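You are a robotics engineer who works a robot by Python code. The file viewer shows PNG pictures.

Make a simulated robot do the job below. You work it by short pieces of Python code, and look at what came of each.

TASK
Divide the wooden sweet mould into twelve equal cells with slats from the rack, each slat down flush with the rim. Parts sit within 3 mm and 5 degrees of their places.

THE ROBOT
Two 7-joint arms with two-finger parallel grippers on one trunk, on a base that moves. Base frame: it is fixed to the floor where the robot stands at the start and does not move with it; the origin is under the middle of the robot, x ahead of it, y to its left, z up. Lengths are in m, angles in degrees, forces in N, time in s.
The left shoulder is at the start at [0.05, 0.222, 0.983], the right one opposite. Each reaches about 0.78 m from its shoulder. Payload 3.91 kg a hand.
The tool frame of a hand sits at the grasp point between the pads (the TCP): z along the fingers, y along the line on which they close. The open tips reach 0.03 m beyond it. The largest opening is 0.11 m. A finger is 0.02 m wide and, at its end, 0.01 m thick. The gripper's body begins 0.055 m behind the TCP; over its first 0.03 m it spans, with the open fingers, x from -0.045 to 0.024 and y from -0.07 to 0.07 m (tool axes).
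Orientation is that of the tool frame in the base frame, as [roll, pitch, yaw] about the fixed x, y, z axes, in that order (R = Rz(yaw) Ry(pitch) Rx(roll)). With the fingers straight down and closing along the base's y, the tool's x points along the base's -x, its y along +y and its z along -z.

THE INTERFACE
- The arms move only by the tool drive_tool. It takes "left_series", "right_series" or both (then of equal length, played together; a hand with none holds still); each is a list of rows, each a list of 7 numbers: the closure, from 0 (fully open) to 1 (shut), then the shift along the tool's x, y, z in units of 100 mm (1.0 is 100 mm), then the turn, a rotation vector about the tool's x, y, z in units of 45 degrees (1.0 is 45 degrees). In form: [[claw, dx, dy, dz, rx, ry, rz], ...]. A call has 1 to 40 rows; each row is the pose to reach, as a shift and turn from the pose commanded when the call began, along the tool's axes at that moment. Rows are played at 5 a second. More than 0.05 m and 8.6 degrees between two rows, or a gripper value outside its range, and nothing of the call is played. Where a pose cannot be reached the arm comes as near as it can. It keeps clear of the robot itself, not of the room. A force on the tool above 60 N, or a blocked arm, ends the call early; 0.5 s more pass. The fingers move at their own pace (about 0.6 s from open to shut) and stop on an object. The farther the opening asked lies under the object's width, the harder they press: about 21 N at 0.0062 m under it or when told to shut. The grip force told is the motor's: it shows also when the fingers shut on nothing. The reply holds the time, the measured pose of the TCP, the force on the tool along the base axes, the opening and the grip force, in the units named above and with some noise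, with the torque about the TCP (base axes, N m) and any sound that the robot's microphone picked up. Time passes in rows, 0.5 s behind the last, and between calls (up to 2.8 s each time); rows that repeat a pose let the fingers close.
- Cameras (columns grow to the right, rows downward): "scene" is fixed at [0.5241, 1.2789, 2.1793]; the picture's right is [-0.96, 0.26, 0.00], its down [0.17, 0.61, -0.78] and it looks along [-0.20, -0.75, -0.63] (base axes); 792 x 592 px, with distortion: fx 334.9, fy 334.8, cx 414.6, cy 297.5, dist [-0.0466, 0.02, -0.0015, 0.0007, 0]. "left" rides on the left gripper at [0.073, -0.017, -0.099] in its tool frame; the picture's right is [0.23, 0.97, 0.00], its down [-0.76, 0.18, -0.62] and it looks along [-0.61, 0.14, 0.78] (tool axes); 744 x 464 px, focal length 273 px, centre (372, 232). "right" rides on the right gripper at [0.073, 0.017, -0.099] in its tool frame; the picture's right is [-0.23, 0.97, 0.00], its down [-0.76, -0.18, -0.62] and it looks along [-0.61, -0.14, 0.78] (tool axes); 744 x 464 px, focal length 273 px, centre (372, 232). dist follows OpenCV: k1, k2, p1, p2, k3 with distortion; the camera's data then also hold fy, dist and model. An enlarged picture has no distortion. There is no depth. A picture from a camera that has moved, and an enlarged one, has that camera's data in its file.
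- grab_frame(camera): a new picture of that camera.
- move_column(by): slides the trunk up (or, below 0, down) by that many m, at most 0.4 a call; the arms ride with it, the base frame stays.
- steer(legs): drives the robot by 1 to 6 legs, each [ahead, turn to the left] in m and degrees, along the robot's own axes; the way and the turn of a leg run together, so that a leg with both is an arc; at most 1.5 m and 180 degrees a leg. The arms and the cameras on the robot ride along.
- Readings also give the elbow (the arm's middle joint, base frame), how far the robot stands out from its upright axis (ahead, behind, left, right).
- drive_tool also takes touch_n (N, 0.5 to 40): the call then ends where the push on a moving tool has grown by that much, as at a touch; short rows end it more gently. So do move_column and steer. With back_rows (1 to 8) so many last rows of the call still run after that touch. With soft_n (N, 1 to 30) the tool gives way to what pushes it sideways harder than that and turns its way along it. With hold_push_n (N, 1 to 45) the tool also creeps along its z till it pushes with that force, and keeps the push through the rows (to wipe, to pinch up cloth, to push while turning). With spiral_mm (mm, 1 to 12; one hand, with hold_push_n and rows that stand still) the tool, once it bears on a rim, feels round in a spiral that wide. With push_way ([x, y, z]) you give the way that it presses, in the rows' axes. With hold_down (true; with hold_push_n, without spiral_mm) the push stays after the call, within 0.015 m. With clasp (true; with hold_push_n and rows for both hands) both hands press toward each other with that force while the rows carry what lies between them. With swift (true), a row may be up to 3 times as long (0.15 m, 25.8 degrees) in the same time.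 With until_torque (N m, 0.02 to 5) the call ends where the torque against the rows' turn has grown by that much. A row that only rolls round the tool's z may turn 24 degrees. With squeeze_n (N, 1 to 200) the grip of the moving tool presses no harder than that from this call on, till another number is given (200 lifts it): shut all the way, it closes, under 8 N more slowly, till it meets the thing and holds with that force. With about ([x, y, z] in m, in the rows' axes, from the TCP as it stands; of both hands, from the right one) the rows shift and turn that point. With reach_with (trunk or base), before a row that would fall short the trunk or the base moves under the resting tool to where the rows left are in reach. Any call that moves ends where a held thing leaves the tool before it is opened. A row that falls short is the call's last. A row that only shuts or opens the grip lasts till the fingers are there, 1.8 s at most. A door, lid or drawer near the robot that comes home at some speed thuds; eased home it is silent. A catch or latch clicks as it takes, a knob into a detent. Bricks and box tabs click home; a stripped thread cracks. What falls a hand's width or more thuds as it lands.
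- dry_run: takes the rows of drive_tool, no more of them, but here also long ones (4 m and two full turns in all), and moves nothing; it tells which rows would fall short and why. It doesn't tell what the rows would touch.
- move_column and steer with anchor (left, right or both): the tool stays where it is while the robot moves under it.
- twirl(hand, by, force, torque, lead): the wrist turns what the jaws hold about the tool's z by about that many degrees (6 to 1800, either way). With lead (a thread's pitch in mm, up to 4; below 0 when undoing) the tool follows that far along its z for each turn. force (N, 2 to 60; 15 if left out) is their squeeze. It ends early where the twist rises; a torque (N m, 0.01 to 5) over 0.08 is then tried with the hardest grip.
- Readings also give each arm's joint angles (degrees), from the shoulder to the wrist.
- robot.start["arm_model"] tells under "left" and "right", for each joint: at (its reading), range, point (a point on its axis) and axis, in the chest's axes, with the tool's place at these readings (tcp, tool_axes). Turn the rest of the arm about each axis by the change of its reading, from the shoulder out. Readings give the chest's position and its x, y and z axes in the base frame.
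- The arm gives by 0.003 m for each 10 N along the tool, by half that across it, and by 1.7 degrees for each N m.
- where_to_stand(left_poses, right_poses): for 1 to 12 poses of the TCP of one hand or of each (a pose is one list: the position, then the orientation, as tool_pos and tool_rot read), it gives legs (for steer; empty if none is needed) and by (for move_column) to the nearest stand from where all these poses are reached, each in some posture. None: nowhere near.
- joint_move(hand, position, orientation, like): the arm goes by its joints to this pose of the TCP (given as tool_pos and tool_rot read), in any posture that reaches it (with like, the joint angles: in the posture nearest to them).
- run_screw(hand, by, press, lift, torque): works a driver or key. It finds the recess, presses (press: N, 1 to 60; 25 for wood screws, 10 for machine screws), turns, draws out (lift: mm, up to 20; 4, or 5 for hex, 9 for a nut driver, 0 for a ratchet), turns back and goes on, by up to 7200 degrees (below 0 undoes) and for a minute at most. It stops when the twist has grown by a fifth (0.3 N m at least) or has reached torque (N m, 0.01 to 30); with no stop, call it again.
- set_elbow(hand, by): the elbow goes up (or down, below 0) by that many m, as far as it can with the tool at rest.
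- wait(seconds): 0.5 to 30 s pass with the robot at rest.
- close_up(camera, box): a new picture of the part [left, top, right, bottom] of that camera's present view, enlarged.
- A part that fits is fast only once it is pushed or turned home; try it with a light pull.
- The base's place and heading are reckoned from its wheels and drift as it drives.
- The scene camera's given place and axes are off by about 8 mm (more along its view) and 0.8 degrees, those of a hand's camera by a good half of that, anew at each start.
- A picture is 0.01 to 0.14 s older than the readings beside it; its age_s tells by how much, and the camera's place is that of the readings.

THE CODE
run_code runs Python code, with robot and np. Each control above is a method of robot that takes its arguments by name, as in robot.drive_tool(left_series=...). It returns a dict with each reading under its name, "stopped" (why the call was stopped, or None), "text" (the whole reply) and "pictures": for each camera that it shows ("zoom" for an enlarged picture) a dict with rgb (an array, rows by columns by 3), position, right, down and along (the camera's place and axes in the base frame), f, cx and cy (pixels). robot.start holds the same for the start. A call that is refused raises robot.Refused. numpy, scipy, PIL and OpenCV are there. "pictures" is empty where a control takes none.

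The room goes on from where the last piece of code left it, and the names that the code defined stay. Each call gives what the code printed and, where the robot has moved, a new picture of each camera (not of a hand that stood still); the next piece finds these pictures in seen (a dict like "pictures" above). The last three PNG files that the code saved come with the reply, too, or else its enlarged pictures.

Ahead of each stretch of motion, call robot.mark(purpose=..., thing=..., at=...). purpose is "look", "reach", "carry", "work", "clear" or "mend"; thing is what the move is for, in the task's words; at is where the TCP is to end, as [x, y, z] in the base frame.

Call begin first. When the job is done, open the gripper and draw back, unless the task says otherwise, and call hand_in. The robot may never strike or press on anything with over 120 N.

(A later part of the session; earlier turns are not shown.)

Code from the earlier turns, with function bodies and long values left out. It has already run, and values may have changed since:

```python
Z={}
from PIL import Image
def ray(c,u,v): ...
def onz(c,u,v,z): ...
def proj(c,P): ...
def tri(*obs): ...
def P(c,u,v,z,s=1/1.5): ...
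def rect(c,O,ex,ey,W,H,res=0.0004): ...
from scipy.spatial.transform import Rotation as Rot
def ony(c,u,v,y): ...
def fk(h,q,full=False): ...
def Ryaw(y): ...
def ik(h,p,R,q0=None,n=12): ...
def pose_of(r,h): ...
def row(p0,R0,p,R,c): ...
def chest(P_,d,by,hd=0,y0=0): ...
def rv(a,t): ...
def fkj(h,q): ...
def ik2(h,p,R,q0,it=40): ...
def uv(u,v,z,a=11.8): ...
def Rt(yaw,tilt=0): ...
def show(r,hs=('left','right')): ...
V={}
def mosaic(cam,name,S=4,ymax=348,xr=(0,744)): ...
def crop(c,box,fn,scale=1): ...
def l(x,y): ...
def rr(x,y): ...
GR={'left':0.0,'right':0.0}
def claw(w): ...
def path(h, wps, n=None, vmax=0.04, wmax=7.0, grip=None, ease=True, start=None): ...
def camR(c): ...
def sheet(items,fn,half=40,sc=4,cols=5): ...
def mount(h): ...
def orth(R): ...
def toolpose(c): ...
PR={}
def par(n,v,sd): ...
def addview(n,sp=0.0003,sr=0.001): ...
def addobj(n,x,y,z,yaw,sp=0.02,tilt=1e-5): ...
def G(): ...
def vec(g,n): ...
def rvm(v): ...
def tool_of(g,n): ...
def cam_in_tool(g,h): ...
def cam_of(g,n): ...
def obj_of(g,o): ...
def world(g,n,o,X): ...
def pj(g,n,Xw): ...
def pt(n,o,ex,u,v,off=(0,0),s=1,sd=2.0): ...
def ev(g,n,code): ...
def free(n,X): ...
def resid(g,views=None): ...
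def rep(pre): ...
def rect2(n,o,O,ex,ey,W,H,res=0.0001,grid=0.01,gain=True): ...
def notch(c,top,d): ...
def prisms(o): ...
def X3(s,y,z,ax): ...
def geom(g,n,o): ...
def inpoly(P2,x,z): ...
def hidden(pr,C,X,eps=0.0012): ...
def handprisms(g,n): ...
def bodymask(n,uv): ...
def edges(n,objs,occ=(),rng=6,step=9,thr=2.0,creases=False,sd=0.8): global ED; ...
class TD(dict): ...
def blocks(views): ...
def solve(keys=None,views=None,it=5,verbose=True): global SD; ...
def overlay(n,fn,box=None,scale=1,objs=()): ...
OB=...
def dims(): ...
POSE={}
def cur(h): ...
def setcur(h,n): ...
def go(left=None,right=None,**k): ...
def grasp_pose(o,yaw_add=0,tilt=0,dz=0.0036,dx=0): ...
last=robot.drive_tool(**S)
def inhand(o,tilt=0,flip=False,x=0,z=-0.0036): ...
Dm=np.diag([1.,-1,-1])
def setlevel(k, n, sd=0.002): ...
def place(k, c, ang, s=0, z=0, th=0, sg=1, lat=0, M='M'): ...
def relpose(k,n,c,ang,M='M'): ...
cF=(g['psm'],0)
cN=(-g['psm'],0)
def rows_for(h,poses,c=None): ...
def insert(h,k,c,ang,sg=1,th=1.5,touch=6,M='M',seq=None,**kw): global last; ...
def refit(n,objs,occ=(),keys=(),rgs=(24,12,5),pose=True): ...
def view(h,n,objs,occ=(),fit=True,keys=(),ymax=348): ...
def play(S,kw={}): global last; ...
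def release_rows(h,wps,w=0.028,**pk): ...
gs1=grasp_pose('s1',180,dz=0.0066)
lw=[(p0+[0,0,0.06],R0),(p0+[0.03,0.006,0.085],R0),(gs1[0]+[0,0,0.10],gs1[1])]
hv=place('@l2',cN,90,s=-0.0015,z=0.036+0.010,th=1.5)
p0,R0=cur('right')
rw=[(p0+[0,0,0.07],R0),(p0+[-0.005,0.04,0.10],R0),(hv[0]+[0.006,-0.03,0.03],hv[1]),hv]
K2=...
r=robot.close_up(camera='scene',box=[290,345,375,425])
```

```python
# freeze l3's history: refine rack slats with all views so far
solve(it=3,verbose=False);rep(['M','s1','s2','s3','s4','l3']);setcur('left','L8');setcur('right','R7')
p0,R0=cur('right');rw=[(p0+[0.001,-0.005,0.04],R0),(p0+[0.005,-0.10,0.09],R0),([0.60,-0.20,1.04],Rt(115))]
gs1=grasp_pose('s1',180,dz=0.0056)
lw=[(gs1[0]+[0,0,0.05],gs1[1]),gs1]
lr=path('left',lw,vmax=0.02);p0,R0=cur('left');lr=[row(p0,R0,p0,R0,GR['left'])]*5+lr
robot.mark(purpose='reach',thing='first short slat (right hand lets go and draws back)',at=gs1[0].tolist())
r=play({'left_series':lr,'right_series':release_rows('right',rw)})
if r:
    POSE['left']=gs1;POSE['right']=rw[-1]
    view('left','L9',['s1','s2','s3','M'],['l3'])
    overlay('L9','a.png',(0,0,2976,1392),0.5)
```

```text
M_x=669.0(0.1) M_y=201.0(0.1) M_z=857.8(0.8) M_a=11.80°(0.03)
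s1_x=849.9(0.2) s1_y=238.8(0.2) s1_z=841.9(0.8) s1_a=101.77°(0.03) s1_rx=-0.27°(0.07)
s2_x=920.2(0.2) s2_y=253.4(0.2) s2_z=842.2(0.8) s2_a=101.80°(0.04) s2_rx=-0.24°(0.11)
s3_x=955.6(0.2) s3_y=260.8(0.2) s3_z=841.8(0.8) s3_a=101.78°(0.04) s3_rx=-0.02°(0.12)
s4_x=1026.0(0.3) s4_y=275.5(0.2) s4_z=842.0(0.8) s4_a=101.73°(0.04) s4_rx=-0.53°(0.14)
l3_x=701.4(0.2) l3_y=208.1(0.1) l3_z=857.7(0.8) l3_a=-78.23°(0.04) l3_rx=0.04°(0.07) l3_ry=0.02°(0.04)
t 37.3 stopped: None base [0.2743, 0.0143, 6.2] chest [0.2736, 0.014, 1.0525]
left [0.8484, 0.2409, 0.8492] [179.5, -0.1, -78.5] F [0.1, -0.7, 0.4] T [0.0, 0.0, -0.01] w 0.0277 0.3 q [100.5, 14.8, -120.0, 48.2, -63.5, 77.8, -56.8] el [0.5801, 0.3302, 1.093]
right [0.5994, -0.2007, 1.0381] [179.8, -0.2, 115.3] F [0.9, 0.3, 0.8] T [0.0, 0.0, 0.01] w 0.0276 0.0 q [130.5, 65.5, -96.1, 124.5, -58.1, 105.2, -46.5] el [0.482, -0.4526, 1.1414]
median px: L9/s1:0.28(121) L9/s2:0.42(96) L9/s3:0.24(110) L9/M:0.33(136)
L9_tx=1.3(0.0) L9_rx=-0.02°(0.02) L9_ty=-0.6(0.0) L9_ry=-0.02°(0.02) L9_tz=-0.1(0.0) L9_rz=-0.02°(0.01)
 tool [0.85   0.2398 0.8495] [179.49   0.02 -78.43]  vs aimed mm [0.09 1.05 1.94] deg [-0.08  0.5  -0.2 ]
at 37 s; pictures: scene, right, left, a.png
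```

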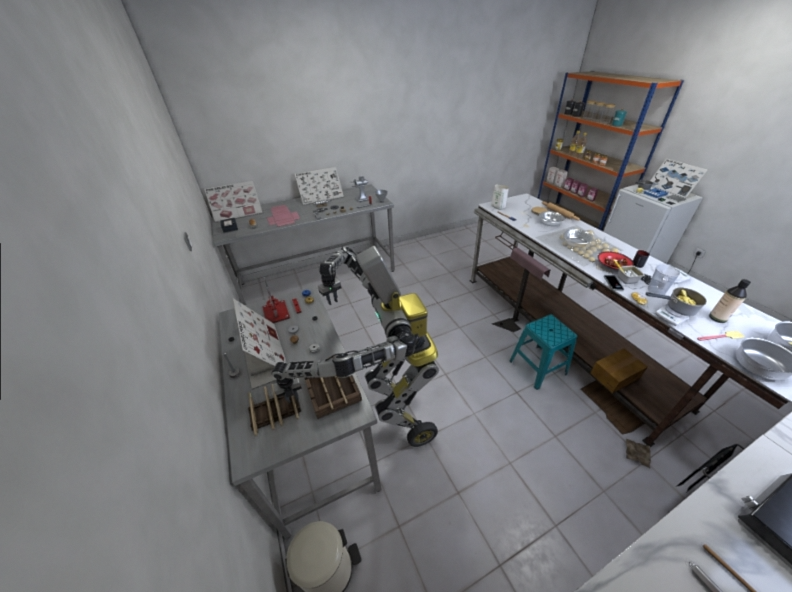

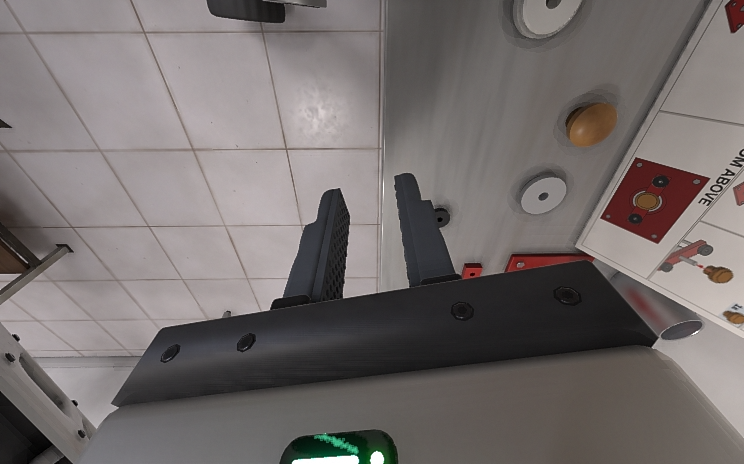

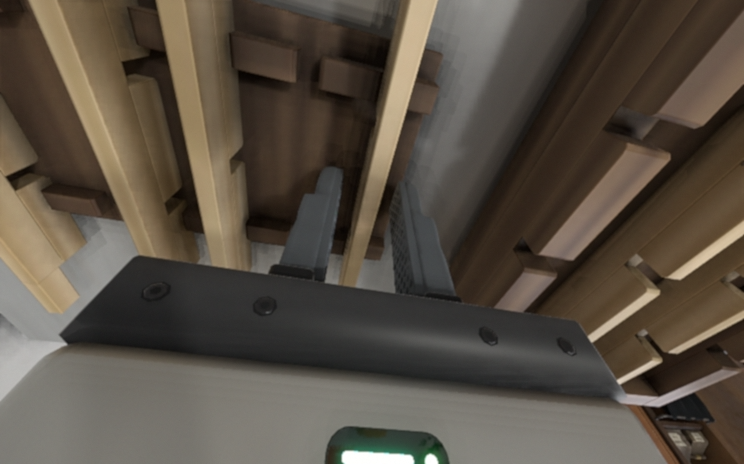

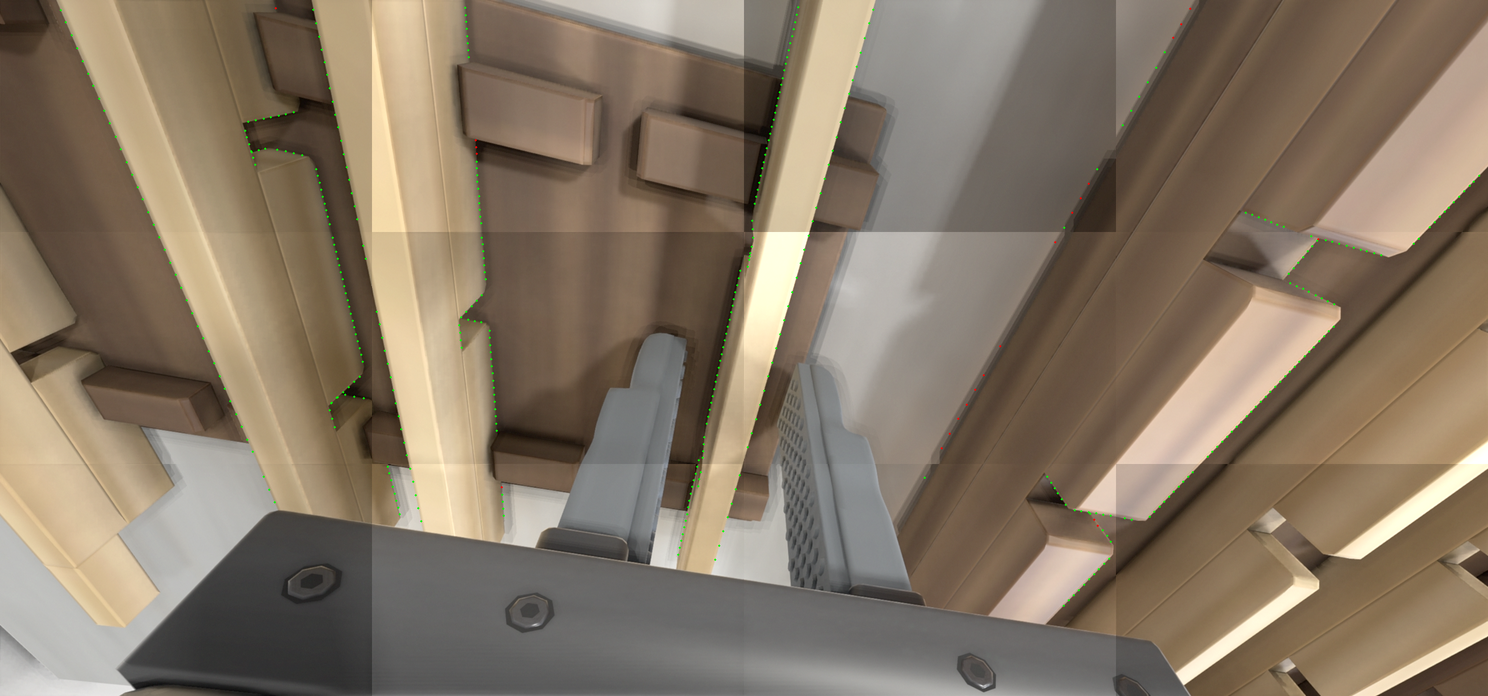

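```python
def grip(h,gp,thing):
    global last
    robot.mark(purpose='reach',thing=thing+' (grip)',at=gp[0].tolist())
    p0,R0=cur(h);c0=GR[h]
    last=robot.drive_tool(**{h+'_series':[row(p0,R0,*gp,c) for c in (min(1,c0+0.04),0.89,1,1)]});GR[h]=1.0;POSE[h]=gp;show(last,(h,))
def inhand_from(o,n,flip=True):
    g=G();p,R=tool_of(g,n);Rd=R@Dm;ps_,Rs=obj_of(g,o)
    if flip: Rs=Rs@np.diag([-1.,-1,1])
    a=Rd.T@(ps_-p);b=Rd.T@Rs;e=Rot.from_matrix(b).as_rotvec();k='@'+o
    print('before closing-in: a mm',a*1000,'deg',np.degrees(e))
    addobj(k,a[0],0,a[2],0,0.0003,0.002);PR[k+'_z'][2]=0.001;PR[k+'_y'][2]=0.0005;PR[k+'_a'][2]=0.004;PR[k+'_rx'][2]=0.005;PR[k+'_ry']=[e[1],e[1],0.0015]
    return k
def K(k): return [k+'_'+a for a in ('x','y','z','a','rx','ry')]
grip('left',gs1,'first short slat')
view('left','L10',['s2','s3','M'],['l3','s1'])
k=inhand_from('s1','L10');refit('L10',[k],keys=K(k),rgs=(8,4),pose=False);rep([k])
overlay('L10','a.png',(900,0,2100,1250),0.7,[k])
```

```text
t 38.4 stopped: None base [0.2743, 0.0143, 6.2] chest [0.2736, 0.014, 1.0525]
left [0.8489, 0.2399, 0.8485] [-179.7, 0.3, -78.3] F [-0.3, -0.7, -0.2] T [0.01, 0.03, -0.01] w 0.0075 21.1 q [100.7, 15.0, -120.3, 49.7, -64.1, 76.7, -55.6] el [0.5792, 0.3282, 1.0932]
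median px: L10/s2:0.48(102) L10/s3:0.27(112) L10/M:0.29(137)
L10_tx=0.8(0.0) L10_rx=-0.08°(0.02) L10_ty=-1.7(0.0) L10_ry=0.00°(0.02) L10_tz=-0.0(0.0) L10_rz=-0.14°(0.01)
 tool [0.8494 0.2378 0.8474] [-179.8     0.28  -78.4 ]  vs aimed mm [-0.46 -0.98 -0.14] deg [ 0.31 -0.14 -0.17]
before closing-in: a mm [-0.844   0.6282 -5.4635] deg [ 0.0692 -0.2747  0.1681]
median px: L10/s2:0.48(102) L10/s3:0.27(112) L10/M:0.29(137) L10/@s1:0.29(74)
@s1_x=-0.7(0.2) @s1_y=0.1(0.1) @s1_z=-4.7(0.6) @s1_a=-0.02°(0.06) @s1_rx=0.24°(0.11) @s1_ry=-0.29°(0.08)
at 38 s; pictures: scene, left, a.png
```

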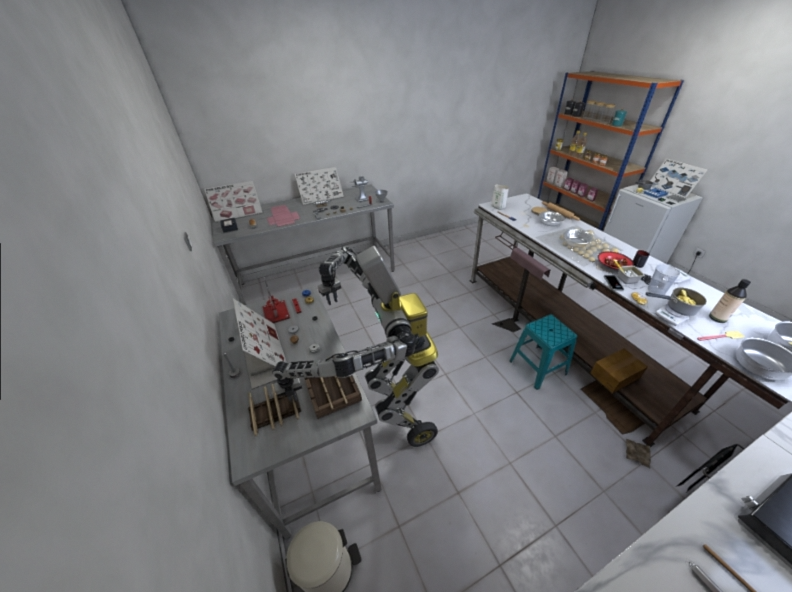

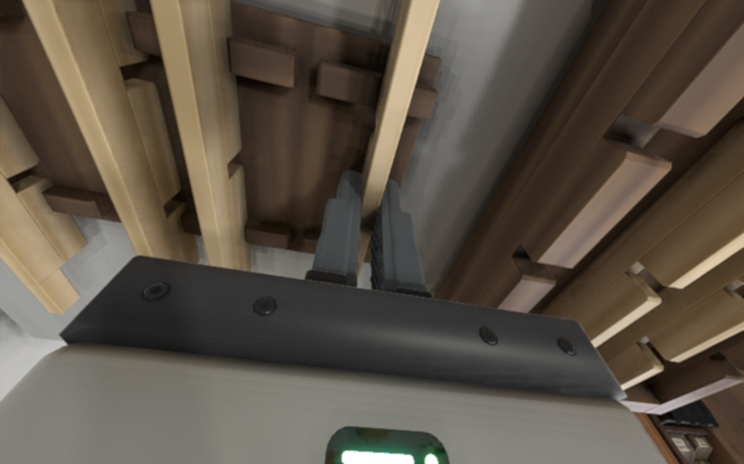

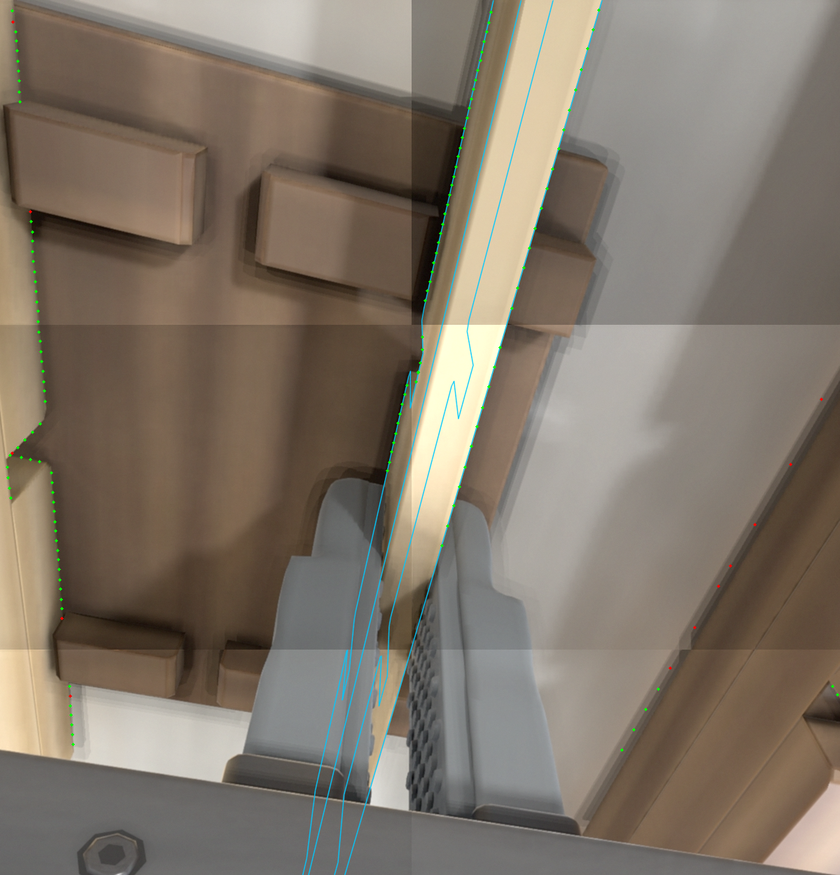

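```python
PR['@s1_z'][2]=0.0003;refit('L10',['@s1'],keys=K('@s1'),rgs=(4,),pose=False);rep(['@s1'])
def seat(o,c,ang,M='M'):
    p,R=obj_of(G(),M);q=p+R@[c[0],c[1],0];addobj(o,*q,np.degrees(PR[M+'_a'][0])+ang,0.0007,0.005);PR[o+'_a'][2]=0.004
seat('l4',cN,90)
c1=(0,G()['plm'])
hv=place('@s1',c1,180,s=-0.0015,z=0.036+0.010,th=2.0)
p0,R0=cur('left')
robot.mark(purpose='carry',thing='first short slat',at=hv[0].tolist())
go(left=[(p0+[0,0,0.07],R0),(p0+[-0.02,0,0.092],Rt(274)),(hv[0]+[0.005,0,0.025],Rt(195)),hv])
view('left','L11',['M'],['l3','l4','@s1'])
refit('L11',['l3','l4','@s1'],['M'],keys=K('l3')+K('l4')+K('@s1'),rgs=(10,5),pose=False);rep(['l3','l4','@s1']);relpose('@s1','L11',c1,180)
overlay('L11','a.png',(0,0,2976,1392),0.5)
```

```text
median px: L10/s2:0.48(102) L10/s3:0.27(112) L10/M:0.29(137) L10/@s1:0.30(74)
@s1_x=-0.9(0.1) @s1_y=-0.0(0.1) @s1_z=-5.3(0.3) @s1_a=-0.03°(0.06) @s1_rx=0.32°(0.08) @s1_ry=-0.29°(0.08)
t 42.6 stopped: None base [0.2743, 0.0143, 6.2] chest [0.2729, 0.0143, 1.0533]
left [0.6537, 0.2633, 0.9109] [180.0, 2.2, -167.9] F [0.2, 0.5, -0.3] T [-0.01, -0.02, 0.02] w 0.0075 21.2 q [117.9, 50.5, -114.6, 114.3, -77.0, 80.0, -114.9] el [0.4579, 0.4776, 1.1441]
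median px: L11/M:0.31(176)
L11_tx=-1.1(0.0) L11_rx=-0.02°(0.03) L11_ty=0.3(0.1) L11_ry=-0.01°(0.03) L11_tz=0.3(0.1) L11_rz=0.10°(0.02)
 tool [0.654  0.2618 0.9105] [-179.96    2.24 -167.88]  vs aimed mm [-1.52  0.43 -1.62] deg [-0.37 -0.03  0.26]
median px: L11/M:0.31(176) L11/l3:0.37(161) L11/l4:0.26(207) L11/@s1:0.10(72)
l3_x=700.8(0.1) l3_y=208.1(0.0) l3_z=858.1(0.1) l3_a=-78.20°(0.03) l3_rx=0.28°(0.13) l3_ry=-0.12°(0.04)
l4_x=636.5(0.0) l4_y=193.9(0.0) l4_z=858.0(0.1) l4_a=101.80°(0.01) l4_rx=0.12°(0.08) l4_ry=0.09°(0.04)
@s1_x=-0.9(0.1) @s1_y=-0.0(0.1) @s1_z=-5.3(0.3) @s1_a=-0.08°(0.05) @s1_rx=0.29°(0.08) @s1_ry=-0.29°(0.08)
 slat vs seat mm (along,across,up) [ 1.18 -0.7  47.45] deg [0.33 1.95 0.23]
at 43 s; pictures: scene, left, a.png
```

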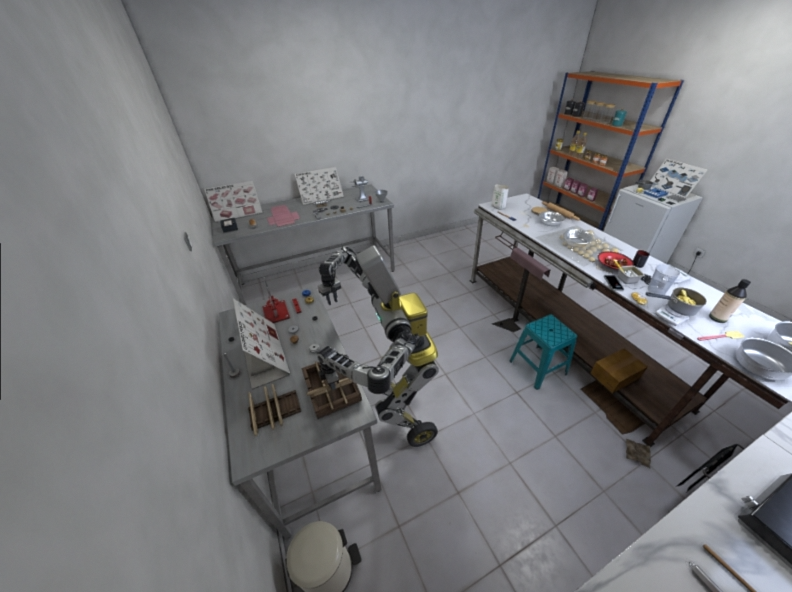

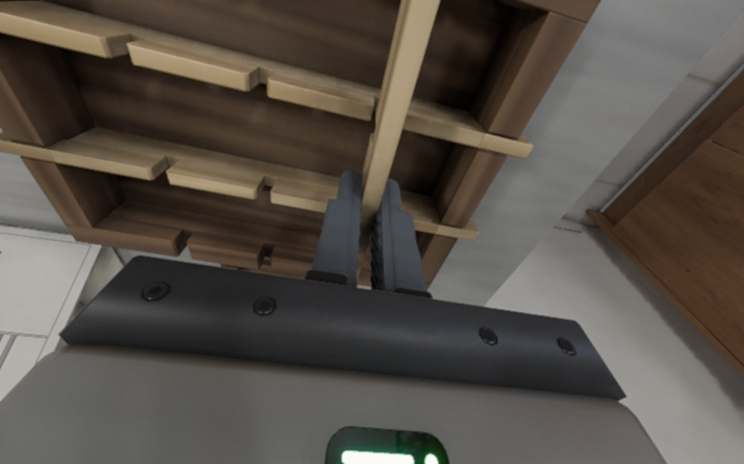

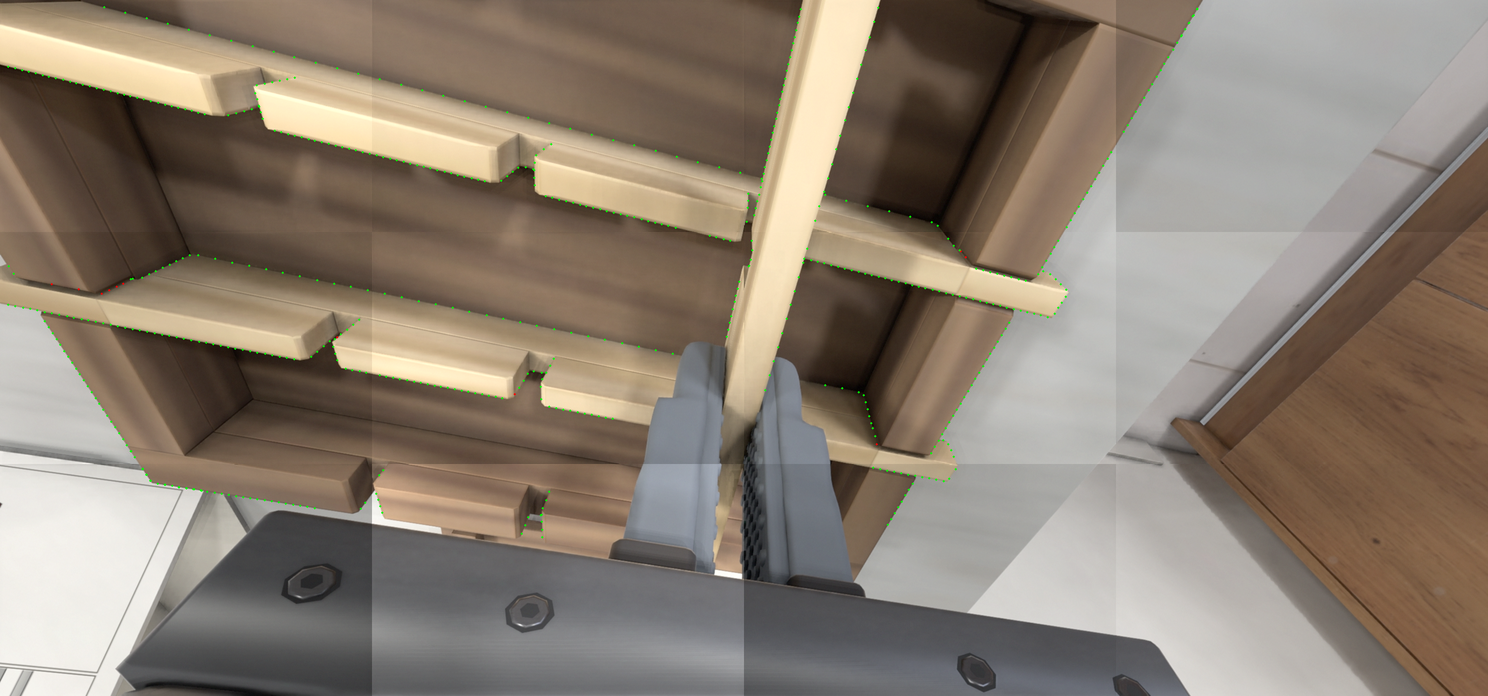

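```python
insert('left','@s1',c1,180,th=2.0)
view('left','L12',['M','l3','l4'],['@s1']);relpose('@s1','L12',c1,180)
overlay('L12','a.png',(0,0,2976,1392),0.5)
r=robot.close_up(camera='scene',box=[290,345,375,425]);Image.fromarray(r['pictures']['zoom']['rgb']).save('b.png')
```

```text
t 46.5 stopped: None base [0.2743, 0.0143, 6.2] chest [0.2728, 0.0142, 1.0534]
left [0.6553, 0.2626, 0.8639] [179.8, 0.3, -168.3] F [0.0, -0.7, 1.3] T [-0.01, 0.02, 0.02] w 0.0075 21.1 q [111.7, 49.4, -116.6, 113.2, -81.1, 75.8, -115.0] el [0.4742, 0.4729, 1.1215]
[]
median px: L12/M:0.82(96) L12/l3:1.12(135) L12/l4:0.93(199)
L12_tx=-1.8(0.0) L12_rx=0.05°(0.02) L12_ty=-0.5(0.0) L12_ry=-0.04°(0.02) L12_tz=1.2(0.0) L12_rz=0.09°(0.01)
 tool [0.6552 0.2612 0.8637] [ 179.67    0.4  -168.24]  vs aimed mm [-0.29 -0.18  2.09] deg [ 0.06 -0.1  -0.12]
 slat vs seat mm (along,across,up) [0.31 0.12 0.59] deg [-0.04  0.11 -0.12]
at 47 s; pictures: scene, left, a.png, b.png
```

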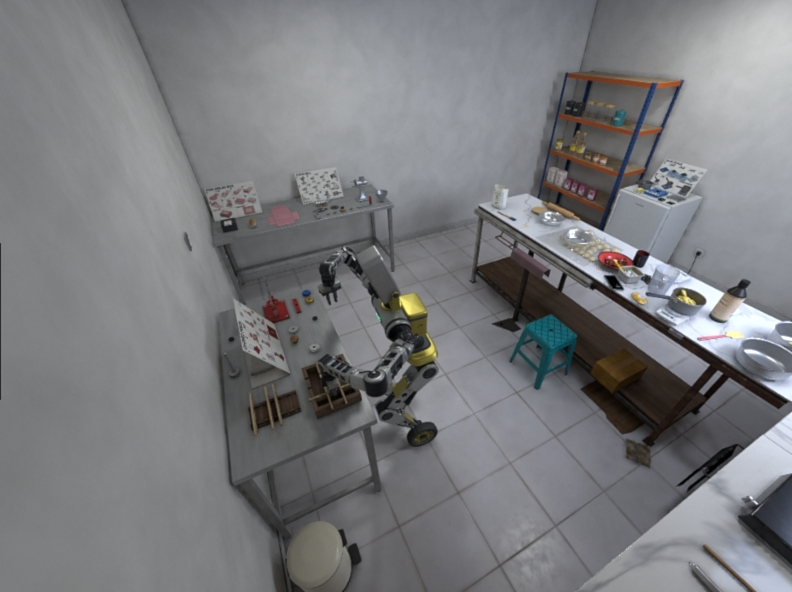

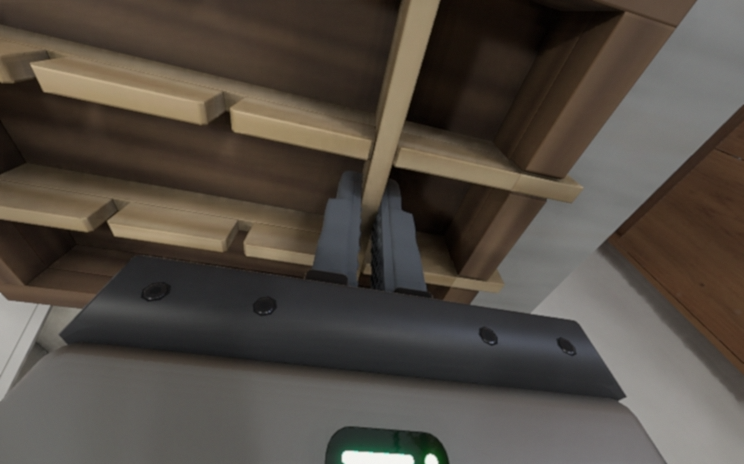

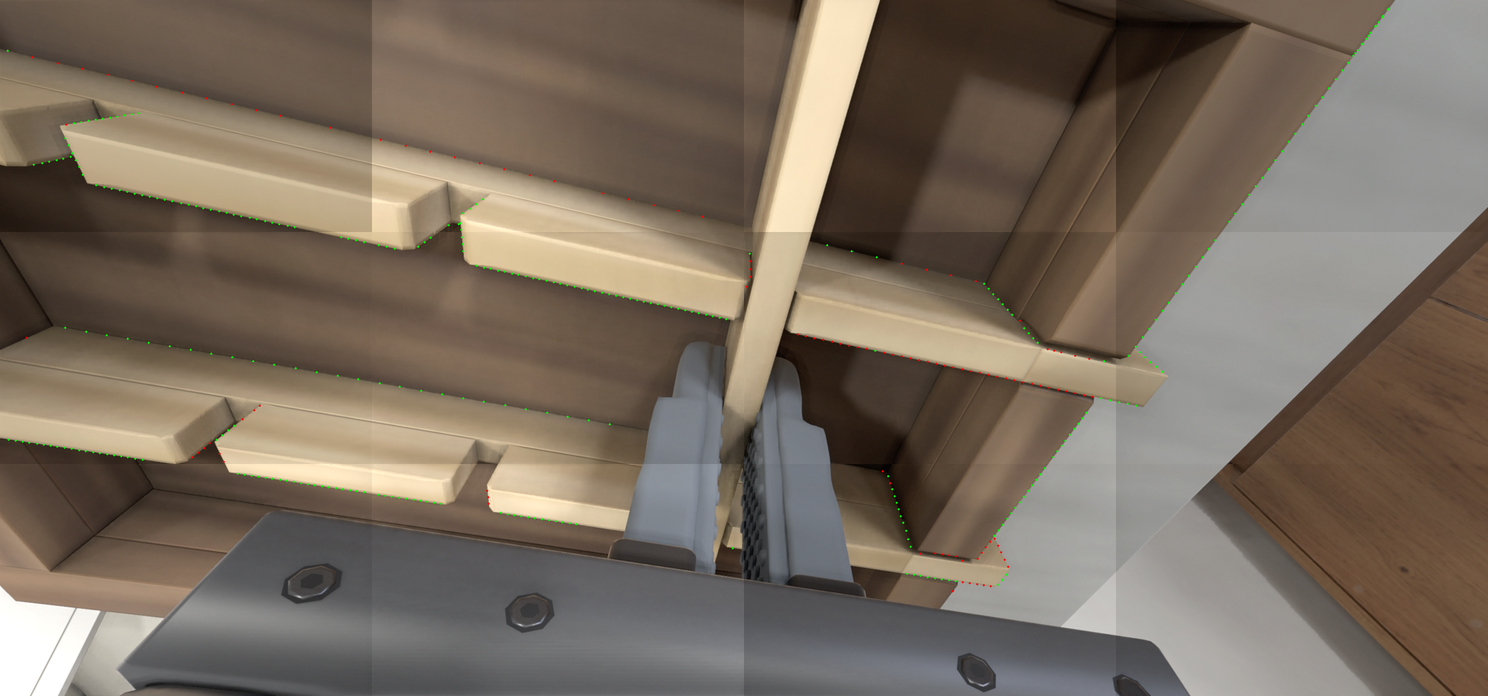

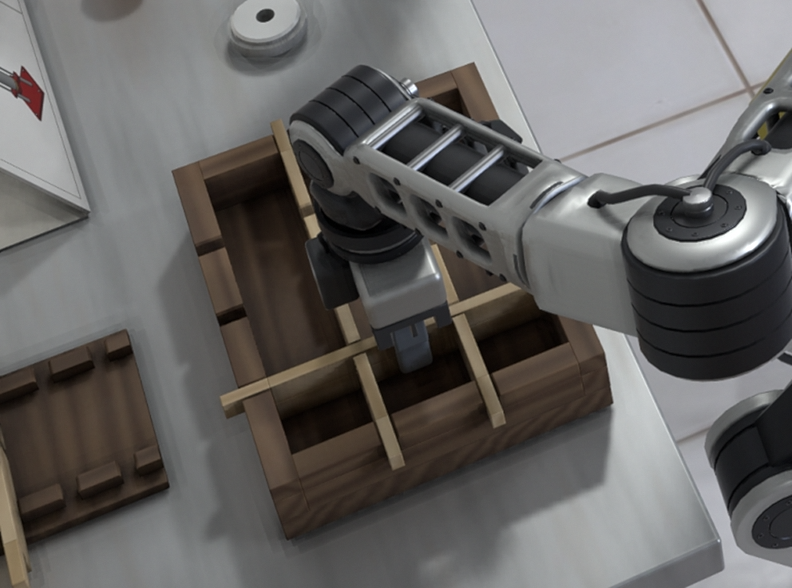

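```python
def camd(n):
    p,R=cam_of(G(),n);c=V[n];return dict(position=p,right=R[:,0],down=R[:,1],along=R[:,2],f=c['f'],cx=c['cx'],cy=c['cy'])
Rb=Rot.from_euler('z',6.2,degrees=True).as_matrix();pb=np.array([0.2743,0.0143,0])
def onbody(n,u,v,y):
    p,d=ray(camd(n),u,v);p=Rb.T@(p-pb);d=Rb.T@d;return p+d*(y-p[1])/d[1]
for y in (0.0,0.05,-0.05): print(y,'pelvis tip',onbody('R6',2*285,2*660,y),'housing',onbody('R6',2*255,2*450,y),'chest',onbody('R6',2*195,2*650,y))
print('thigh plate L',tri((camd('R6'),2*176,2*242),(camd('R7'),2*131,2*280)))
print('table edge',onz(camd('L1'),900+500,200+47,0.7975),onz(camd('L1'),900+990,200+112,0.7975))
# dry run as seen from stand B
hdB=6.2-8;pB=pb+0.135*np.array([np.cos(np.radians(2.2)),np.sin(np.radians(2.2)),0]);RB=Rot.from_euler('z',hdB,degrees=True).as_matrix()
def asnow(p,R): return pb+Rb@RB.T@(np.array(p)-pB),Rb@RB.T@R
TL=15
p0,R0=cur('left');g3=grasp_pose('s3',180,TL);g4=grasp_pose('s4',180,TL);pm,Rm=obj_of(G(),'M')
m2=(pm+[0,0,0.005],Rt(191.8,TL));m3=(pm+Rm@[0,-0.062,0.005],Rt(191.8,TL));up=np.array([0,0,0.09])
seq=[(p0+up,R0)]+[asnow(*x) for x in [(g3[0]+up,g3[1]),g3,(g3[0]+up,g3[1]),(m2[0]+up,m2[1]),m2,(m2[0]+up,m2[1]),(g4[0]+up,g4[1]),g4,(g4[0]+up,g4[1]),(m3[0]+up,m3[1]),m3,(m3[0]+up*1.5,m3[1])]]
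print(robot.dry_run(left_series=[row(p0,R0,p,R,1) for p,R in seq])['text']);print(seq[1])
```

```text
0.0 pelvis tip [0.1294 0.     0.8536] housing [-0.0327  0.      0.6535] chest [0.0701 0.     0.8421]
0.05 pelvis tip [0.1894 0.05   0.8879] housing [0.0643 0.05   0.7335] chest [0.1437 0.05   0.879 ]
-0.05 pelvis tip [ 0.0694 -0.05    0.8193] housing [-0.1298 -0.05    0.5735] chest [-0.0034 -0.05    0.8052]
thigh plate L (array([0.2795, 0.1687, 0.6405]), [0.0003, 0.0003])
table edge [0.5349 0.2    0.7975] [0.4899 0.4049 0.7975]
every row is in reach
(array([0.7818, 0.3293, 0.9354]), array([[ 0.3268, -0.941 ,  0.0876],
       [-0.909 , -0.3384, -0.2436],
       [ 0.2588,  0.    , -0.9659]]))
at 47 s; pictures: scene
```

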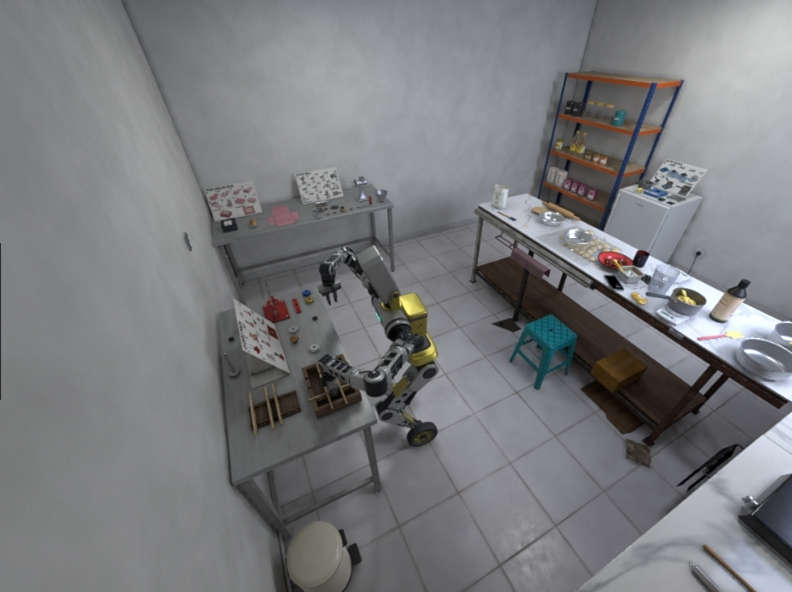

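```python
crop(V['R6'],(0,500,1100,1392),'a.png');crop(V['R7'],(0,500,1100,1392),'b.png')
r=robot.close_up(camera='scene',box=[345,290,455,420]);Image.fromarray(r['pictures']['zoom']['rgb']).resize((1188,882),Image.LANCZOS).save('c.png');Z['b2']=r['pictures']['zoom']
```

```text
at 47 s; pictures: a.png, b.png, c.png
```

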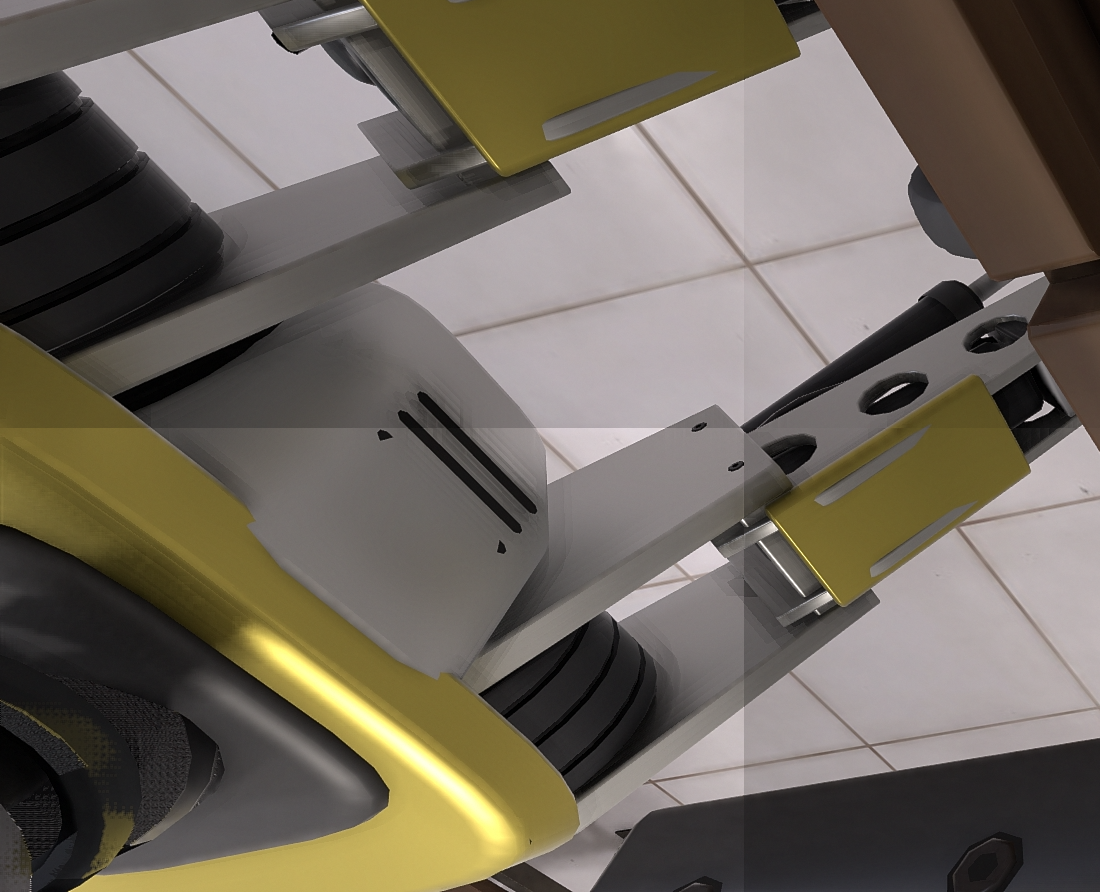

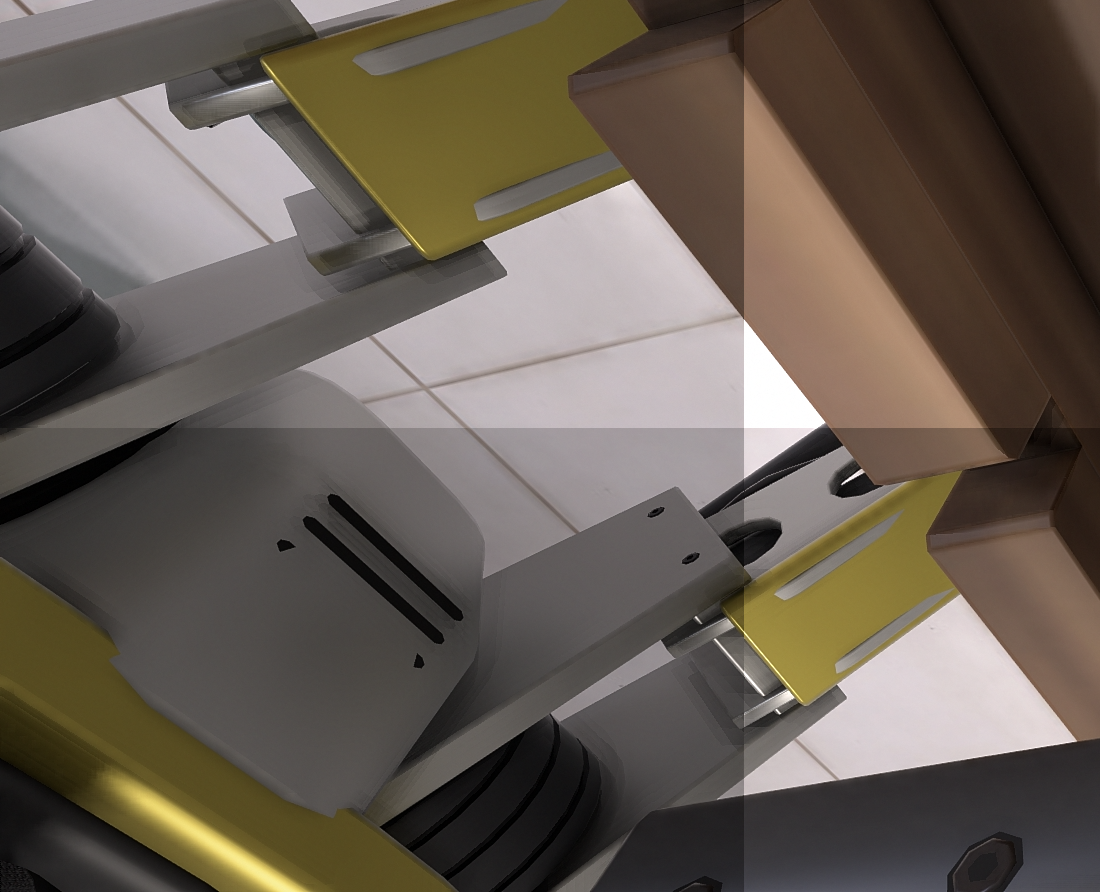

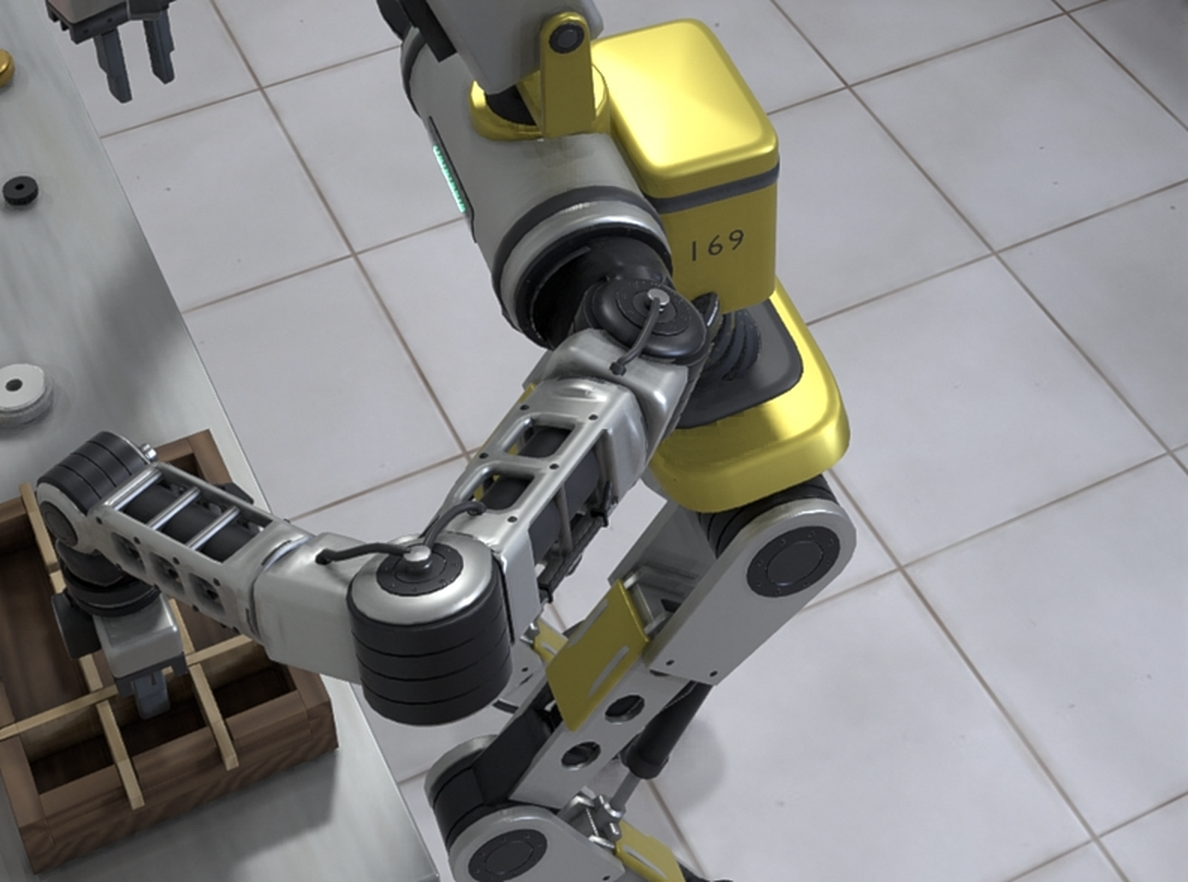

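```python
for a,b in [((384,435),(285,545)),((249,522),(116,657))]:
    print(Rb.T@(tri((camd('R6'),a[0],a[1]+500),(camd('R7'),b[0],b[1]+500))[0]-pb))
p0,R0=cur('left');tgt=asnow(g3[0]+[0,0,0.115],g3[1])
lw=[(p0+[0,0,0.05],R0),(p0+[0.02,0.01,0.085],Rt(203,2)),tgt]
robot.mark(purpose='clear',thing='first short slat',at=tgt[0].tolist())
r=play({'left_series':release_rows('left',lw,w=0.026)})
if r:
    POSE['left']=tgt
    seat('s5',c1,180)
    view('left','L13',['M','s2','s3','s4'],['l3','l4','s5'])
    refit('L13',['l3','l4','s5'],['M'],keys=K('s5'),rgs=(10,5),pose=False);rep(['s5','M'])
    overlay('L13','a.png',(0,0,2976,1392),0.5)
    robot.mark(purpose='reach',thing='far short slats in the rack',at=(g3[0]+[0,0,0.115]).tolist())
    last=robot.steer(legs=[[0.135,-8]]);show(last)
```

```text
[-0.017   0.0282  0.7105]
[-0.0095  0.0373  0.7635]
t 51.3 stopped: None base [0.2743, 0.0143, 6.2] chest [0.273, 0.0143, 1.0537]
left [0.7811, 0.3312, 0.9585] [179.9, -14.8, -70.3] F [0.1, 0.0, 0.8] T [0.01, 0.01, 0.01] w 0.0257 0.0 q [116.8, 43.1, -117.9, 73.4, -57.3, 78.3, -52.8] el [0.487, 0.4518, 1.1486]
median px: L13/M:0.32(210) L13/s2:0.32(79) L13/s3:0.33(72) L13/s4:0.73(63)
L13_tx=1.2(0.0) L13_rx=-0.03°(0.02) L13_ty=-0.4(0.1) L13_ry=0.11°(0.01) L13_tz=-0.2(0.0) L13_rz=-0.04°(0.00)
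 tool [0.7833 0.3286 0.9585] [179.85 -14.81 -70.3 ]  vs aimed mm [ 1.46 -0.78 -1.95] deg [ 0.13  0.2  -0.12]
median px: L13/M:0.32(210) L13/s2:0.32(79) L13/s3:0.33(72) L13/s4:0.73(63) L13/l3:1.00(114) L13/l4:2.58(137) L13/s5:0.42(93)
s5_x=657.0(0.1) s5_y=261.9(0.1) s5_z=858.1(0.5) s5_a=191.71°(0.02) s5_rx=0.36°(0.11) s5_ry=0.08°(0.20)
M_x=669.0(0.0) M_y=201.0(0.0) M_z=857.8(0.0) M_a=11.80°(0.00)
t 52.8 stopped: None base [0.4078, 0.0157, -2.3] chest [0.4078, 0.0178, 1.0541]
left [0.9585, 0.2569, 0.9596] [-179.8, -14.7, -78.7] F [-0.4, 0.8, -0.7] T [-0.02, 0.0, -0.02] w 0.0257 0.1 q [116.9, 43.1, -117.9, 73.4, -57.4, 78.3, -52.8] el [0.6826, 0.42, 1.1472]
right [0.7001, -0.2414, 1.0377] [179.9, -0.1, 106.7] F [1.0, -0.5, 0.9] T [0.02, -0.03, 0.02] w 0.0276 0.0 q [130.2, 65.6, -96.2, 124.9, -58.5, 104.8, -46.4] el [0.548, -0.4714, 1.1452]
at 53 s; pictures: scene, right, left, a.png
```

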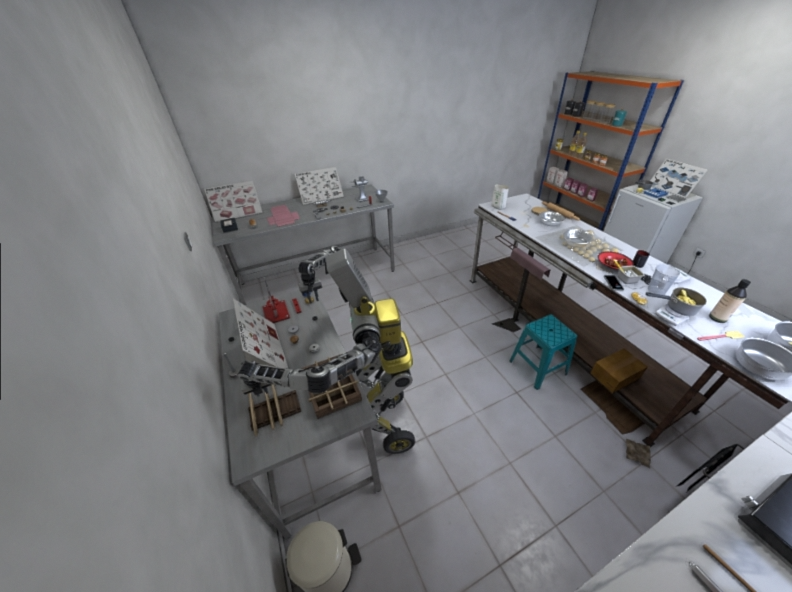

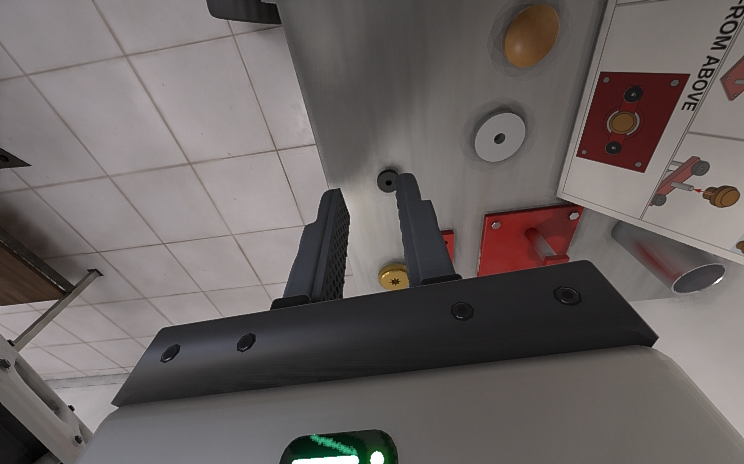

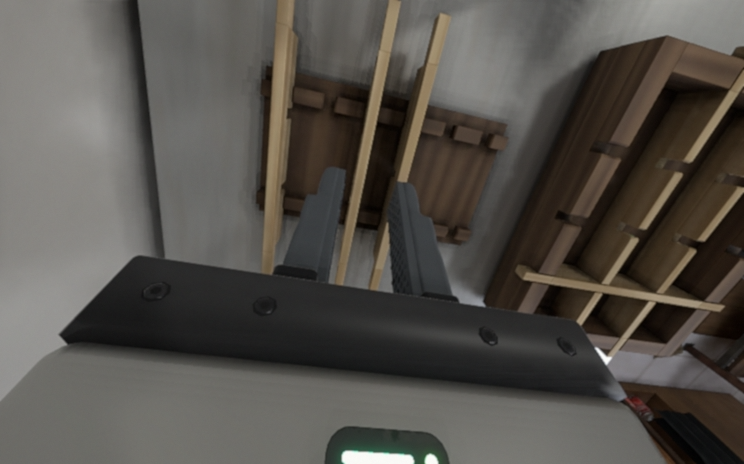

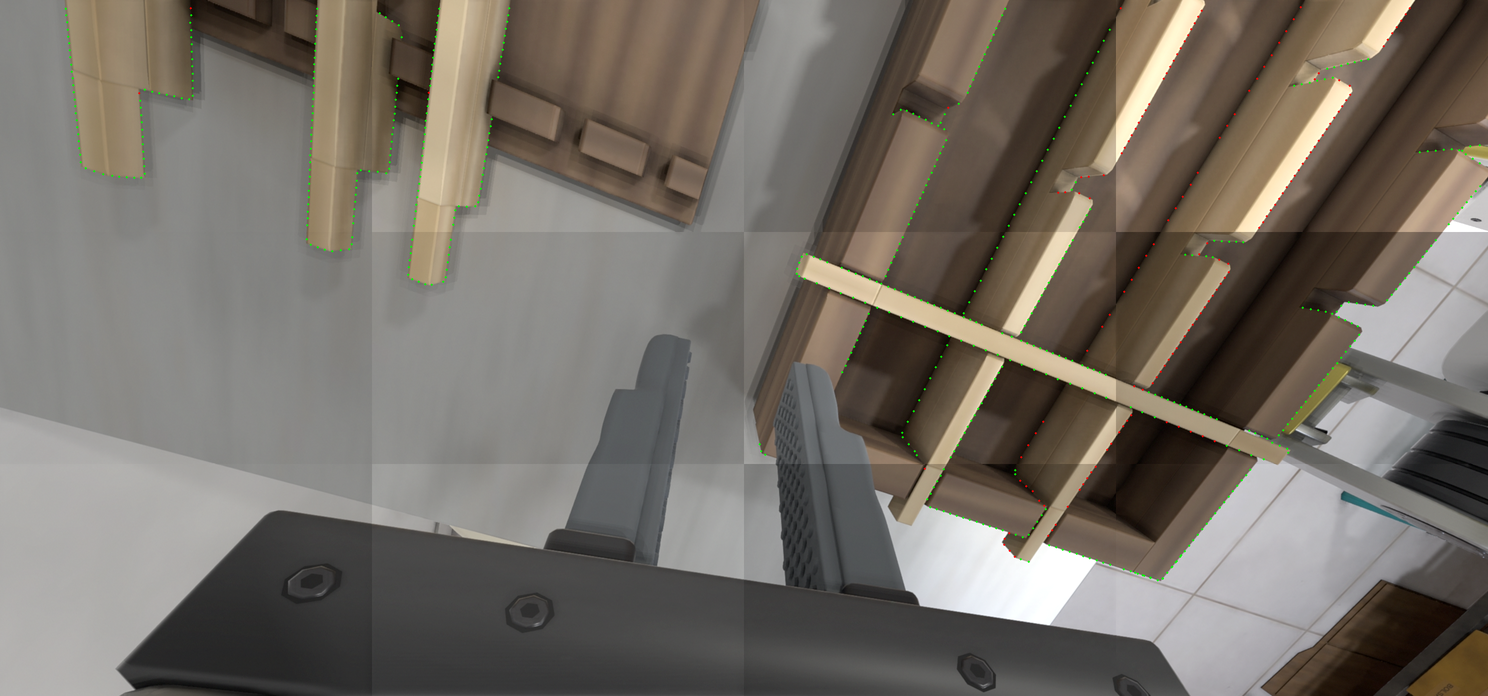

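```python
c=mosaic('left','L14');c['tp'],c['tR']=toolpose(c);c['w']=last['left_width'];addview('L14',0.004,0.002);PR['L14_rz'][2]=0.01;PR['L14_tz'][2]=0.0007
refit('L14',['M','s2','s3','s4'],['l3','l4','s5'],rgs=(24,24,12,5));rep(['L14'])
overlay('L14','a.png',(0,0,2976,1392),0.5,['s5'])
```

```text
median px: L14/M:0.26(217) L14/s2:0.46(100) L14/s3:0.54(112) L14/s4:0.84(94)
L14_tx=-1.2(0.0) L14_rx=-0.03°(0.02) L14_ty=0.3(0.1) L14_ry=0.06°(0.01) L14_tz=0.3(0.1) L14_rz=0.22°(0.01)
at 53 s; pictures: a.png
```

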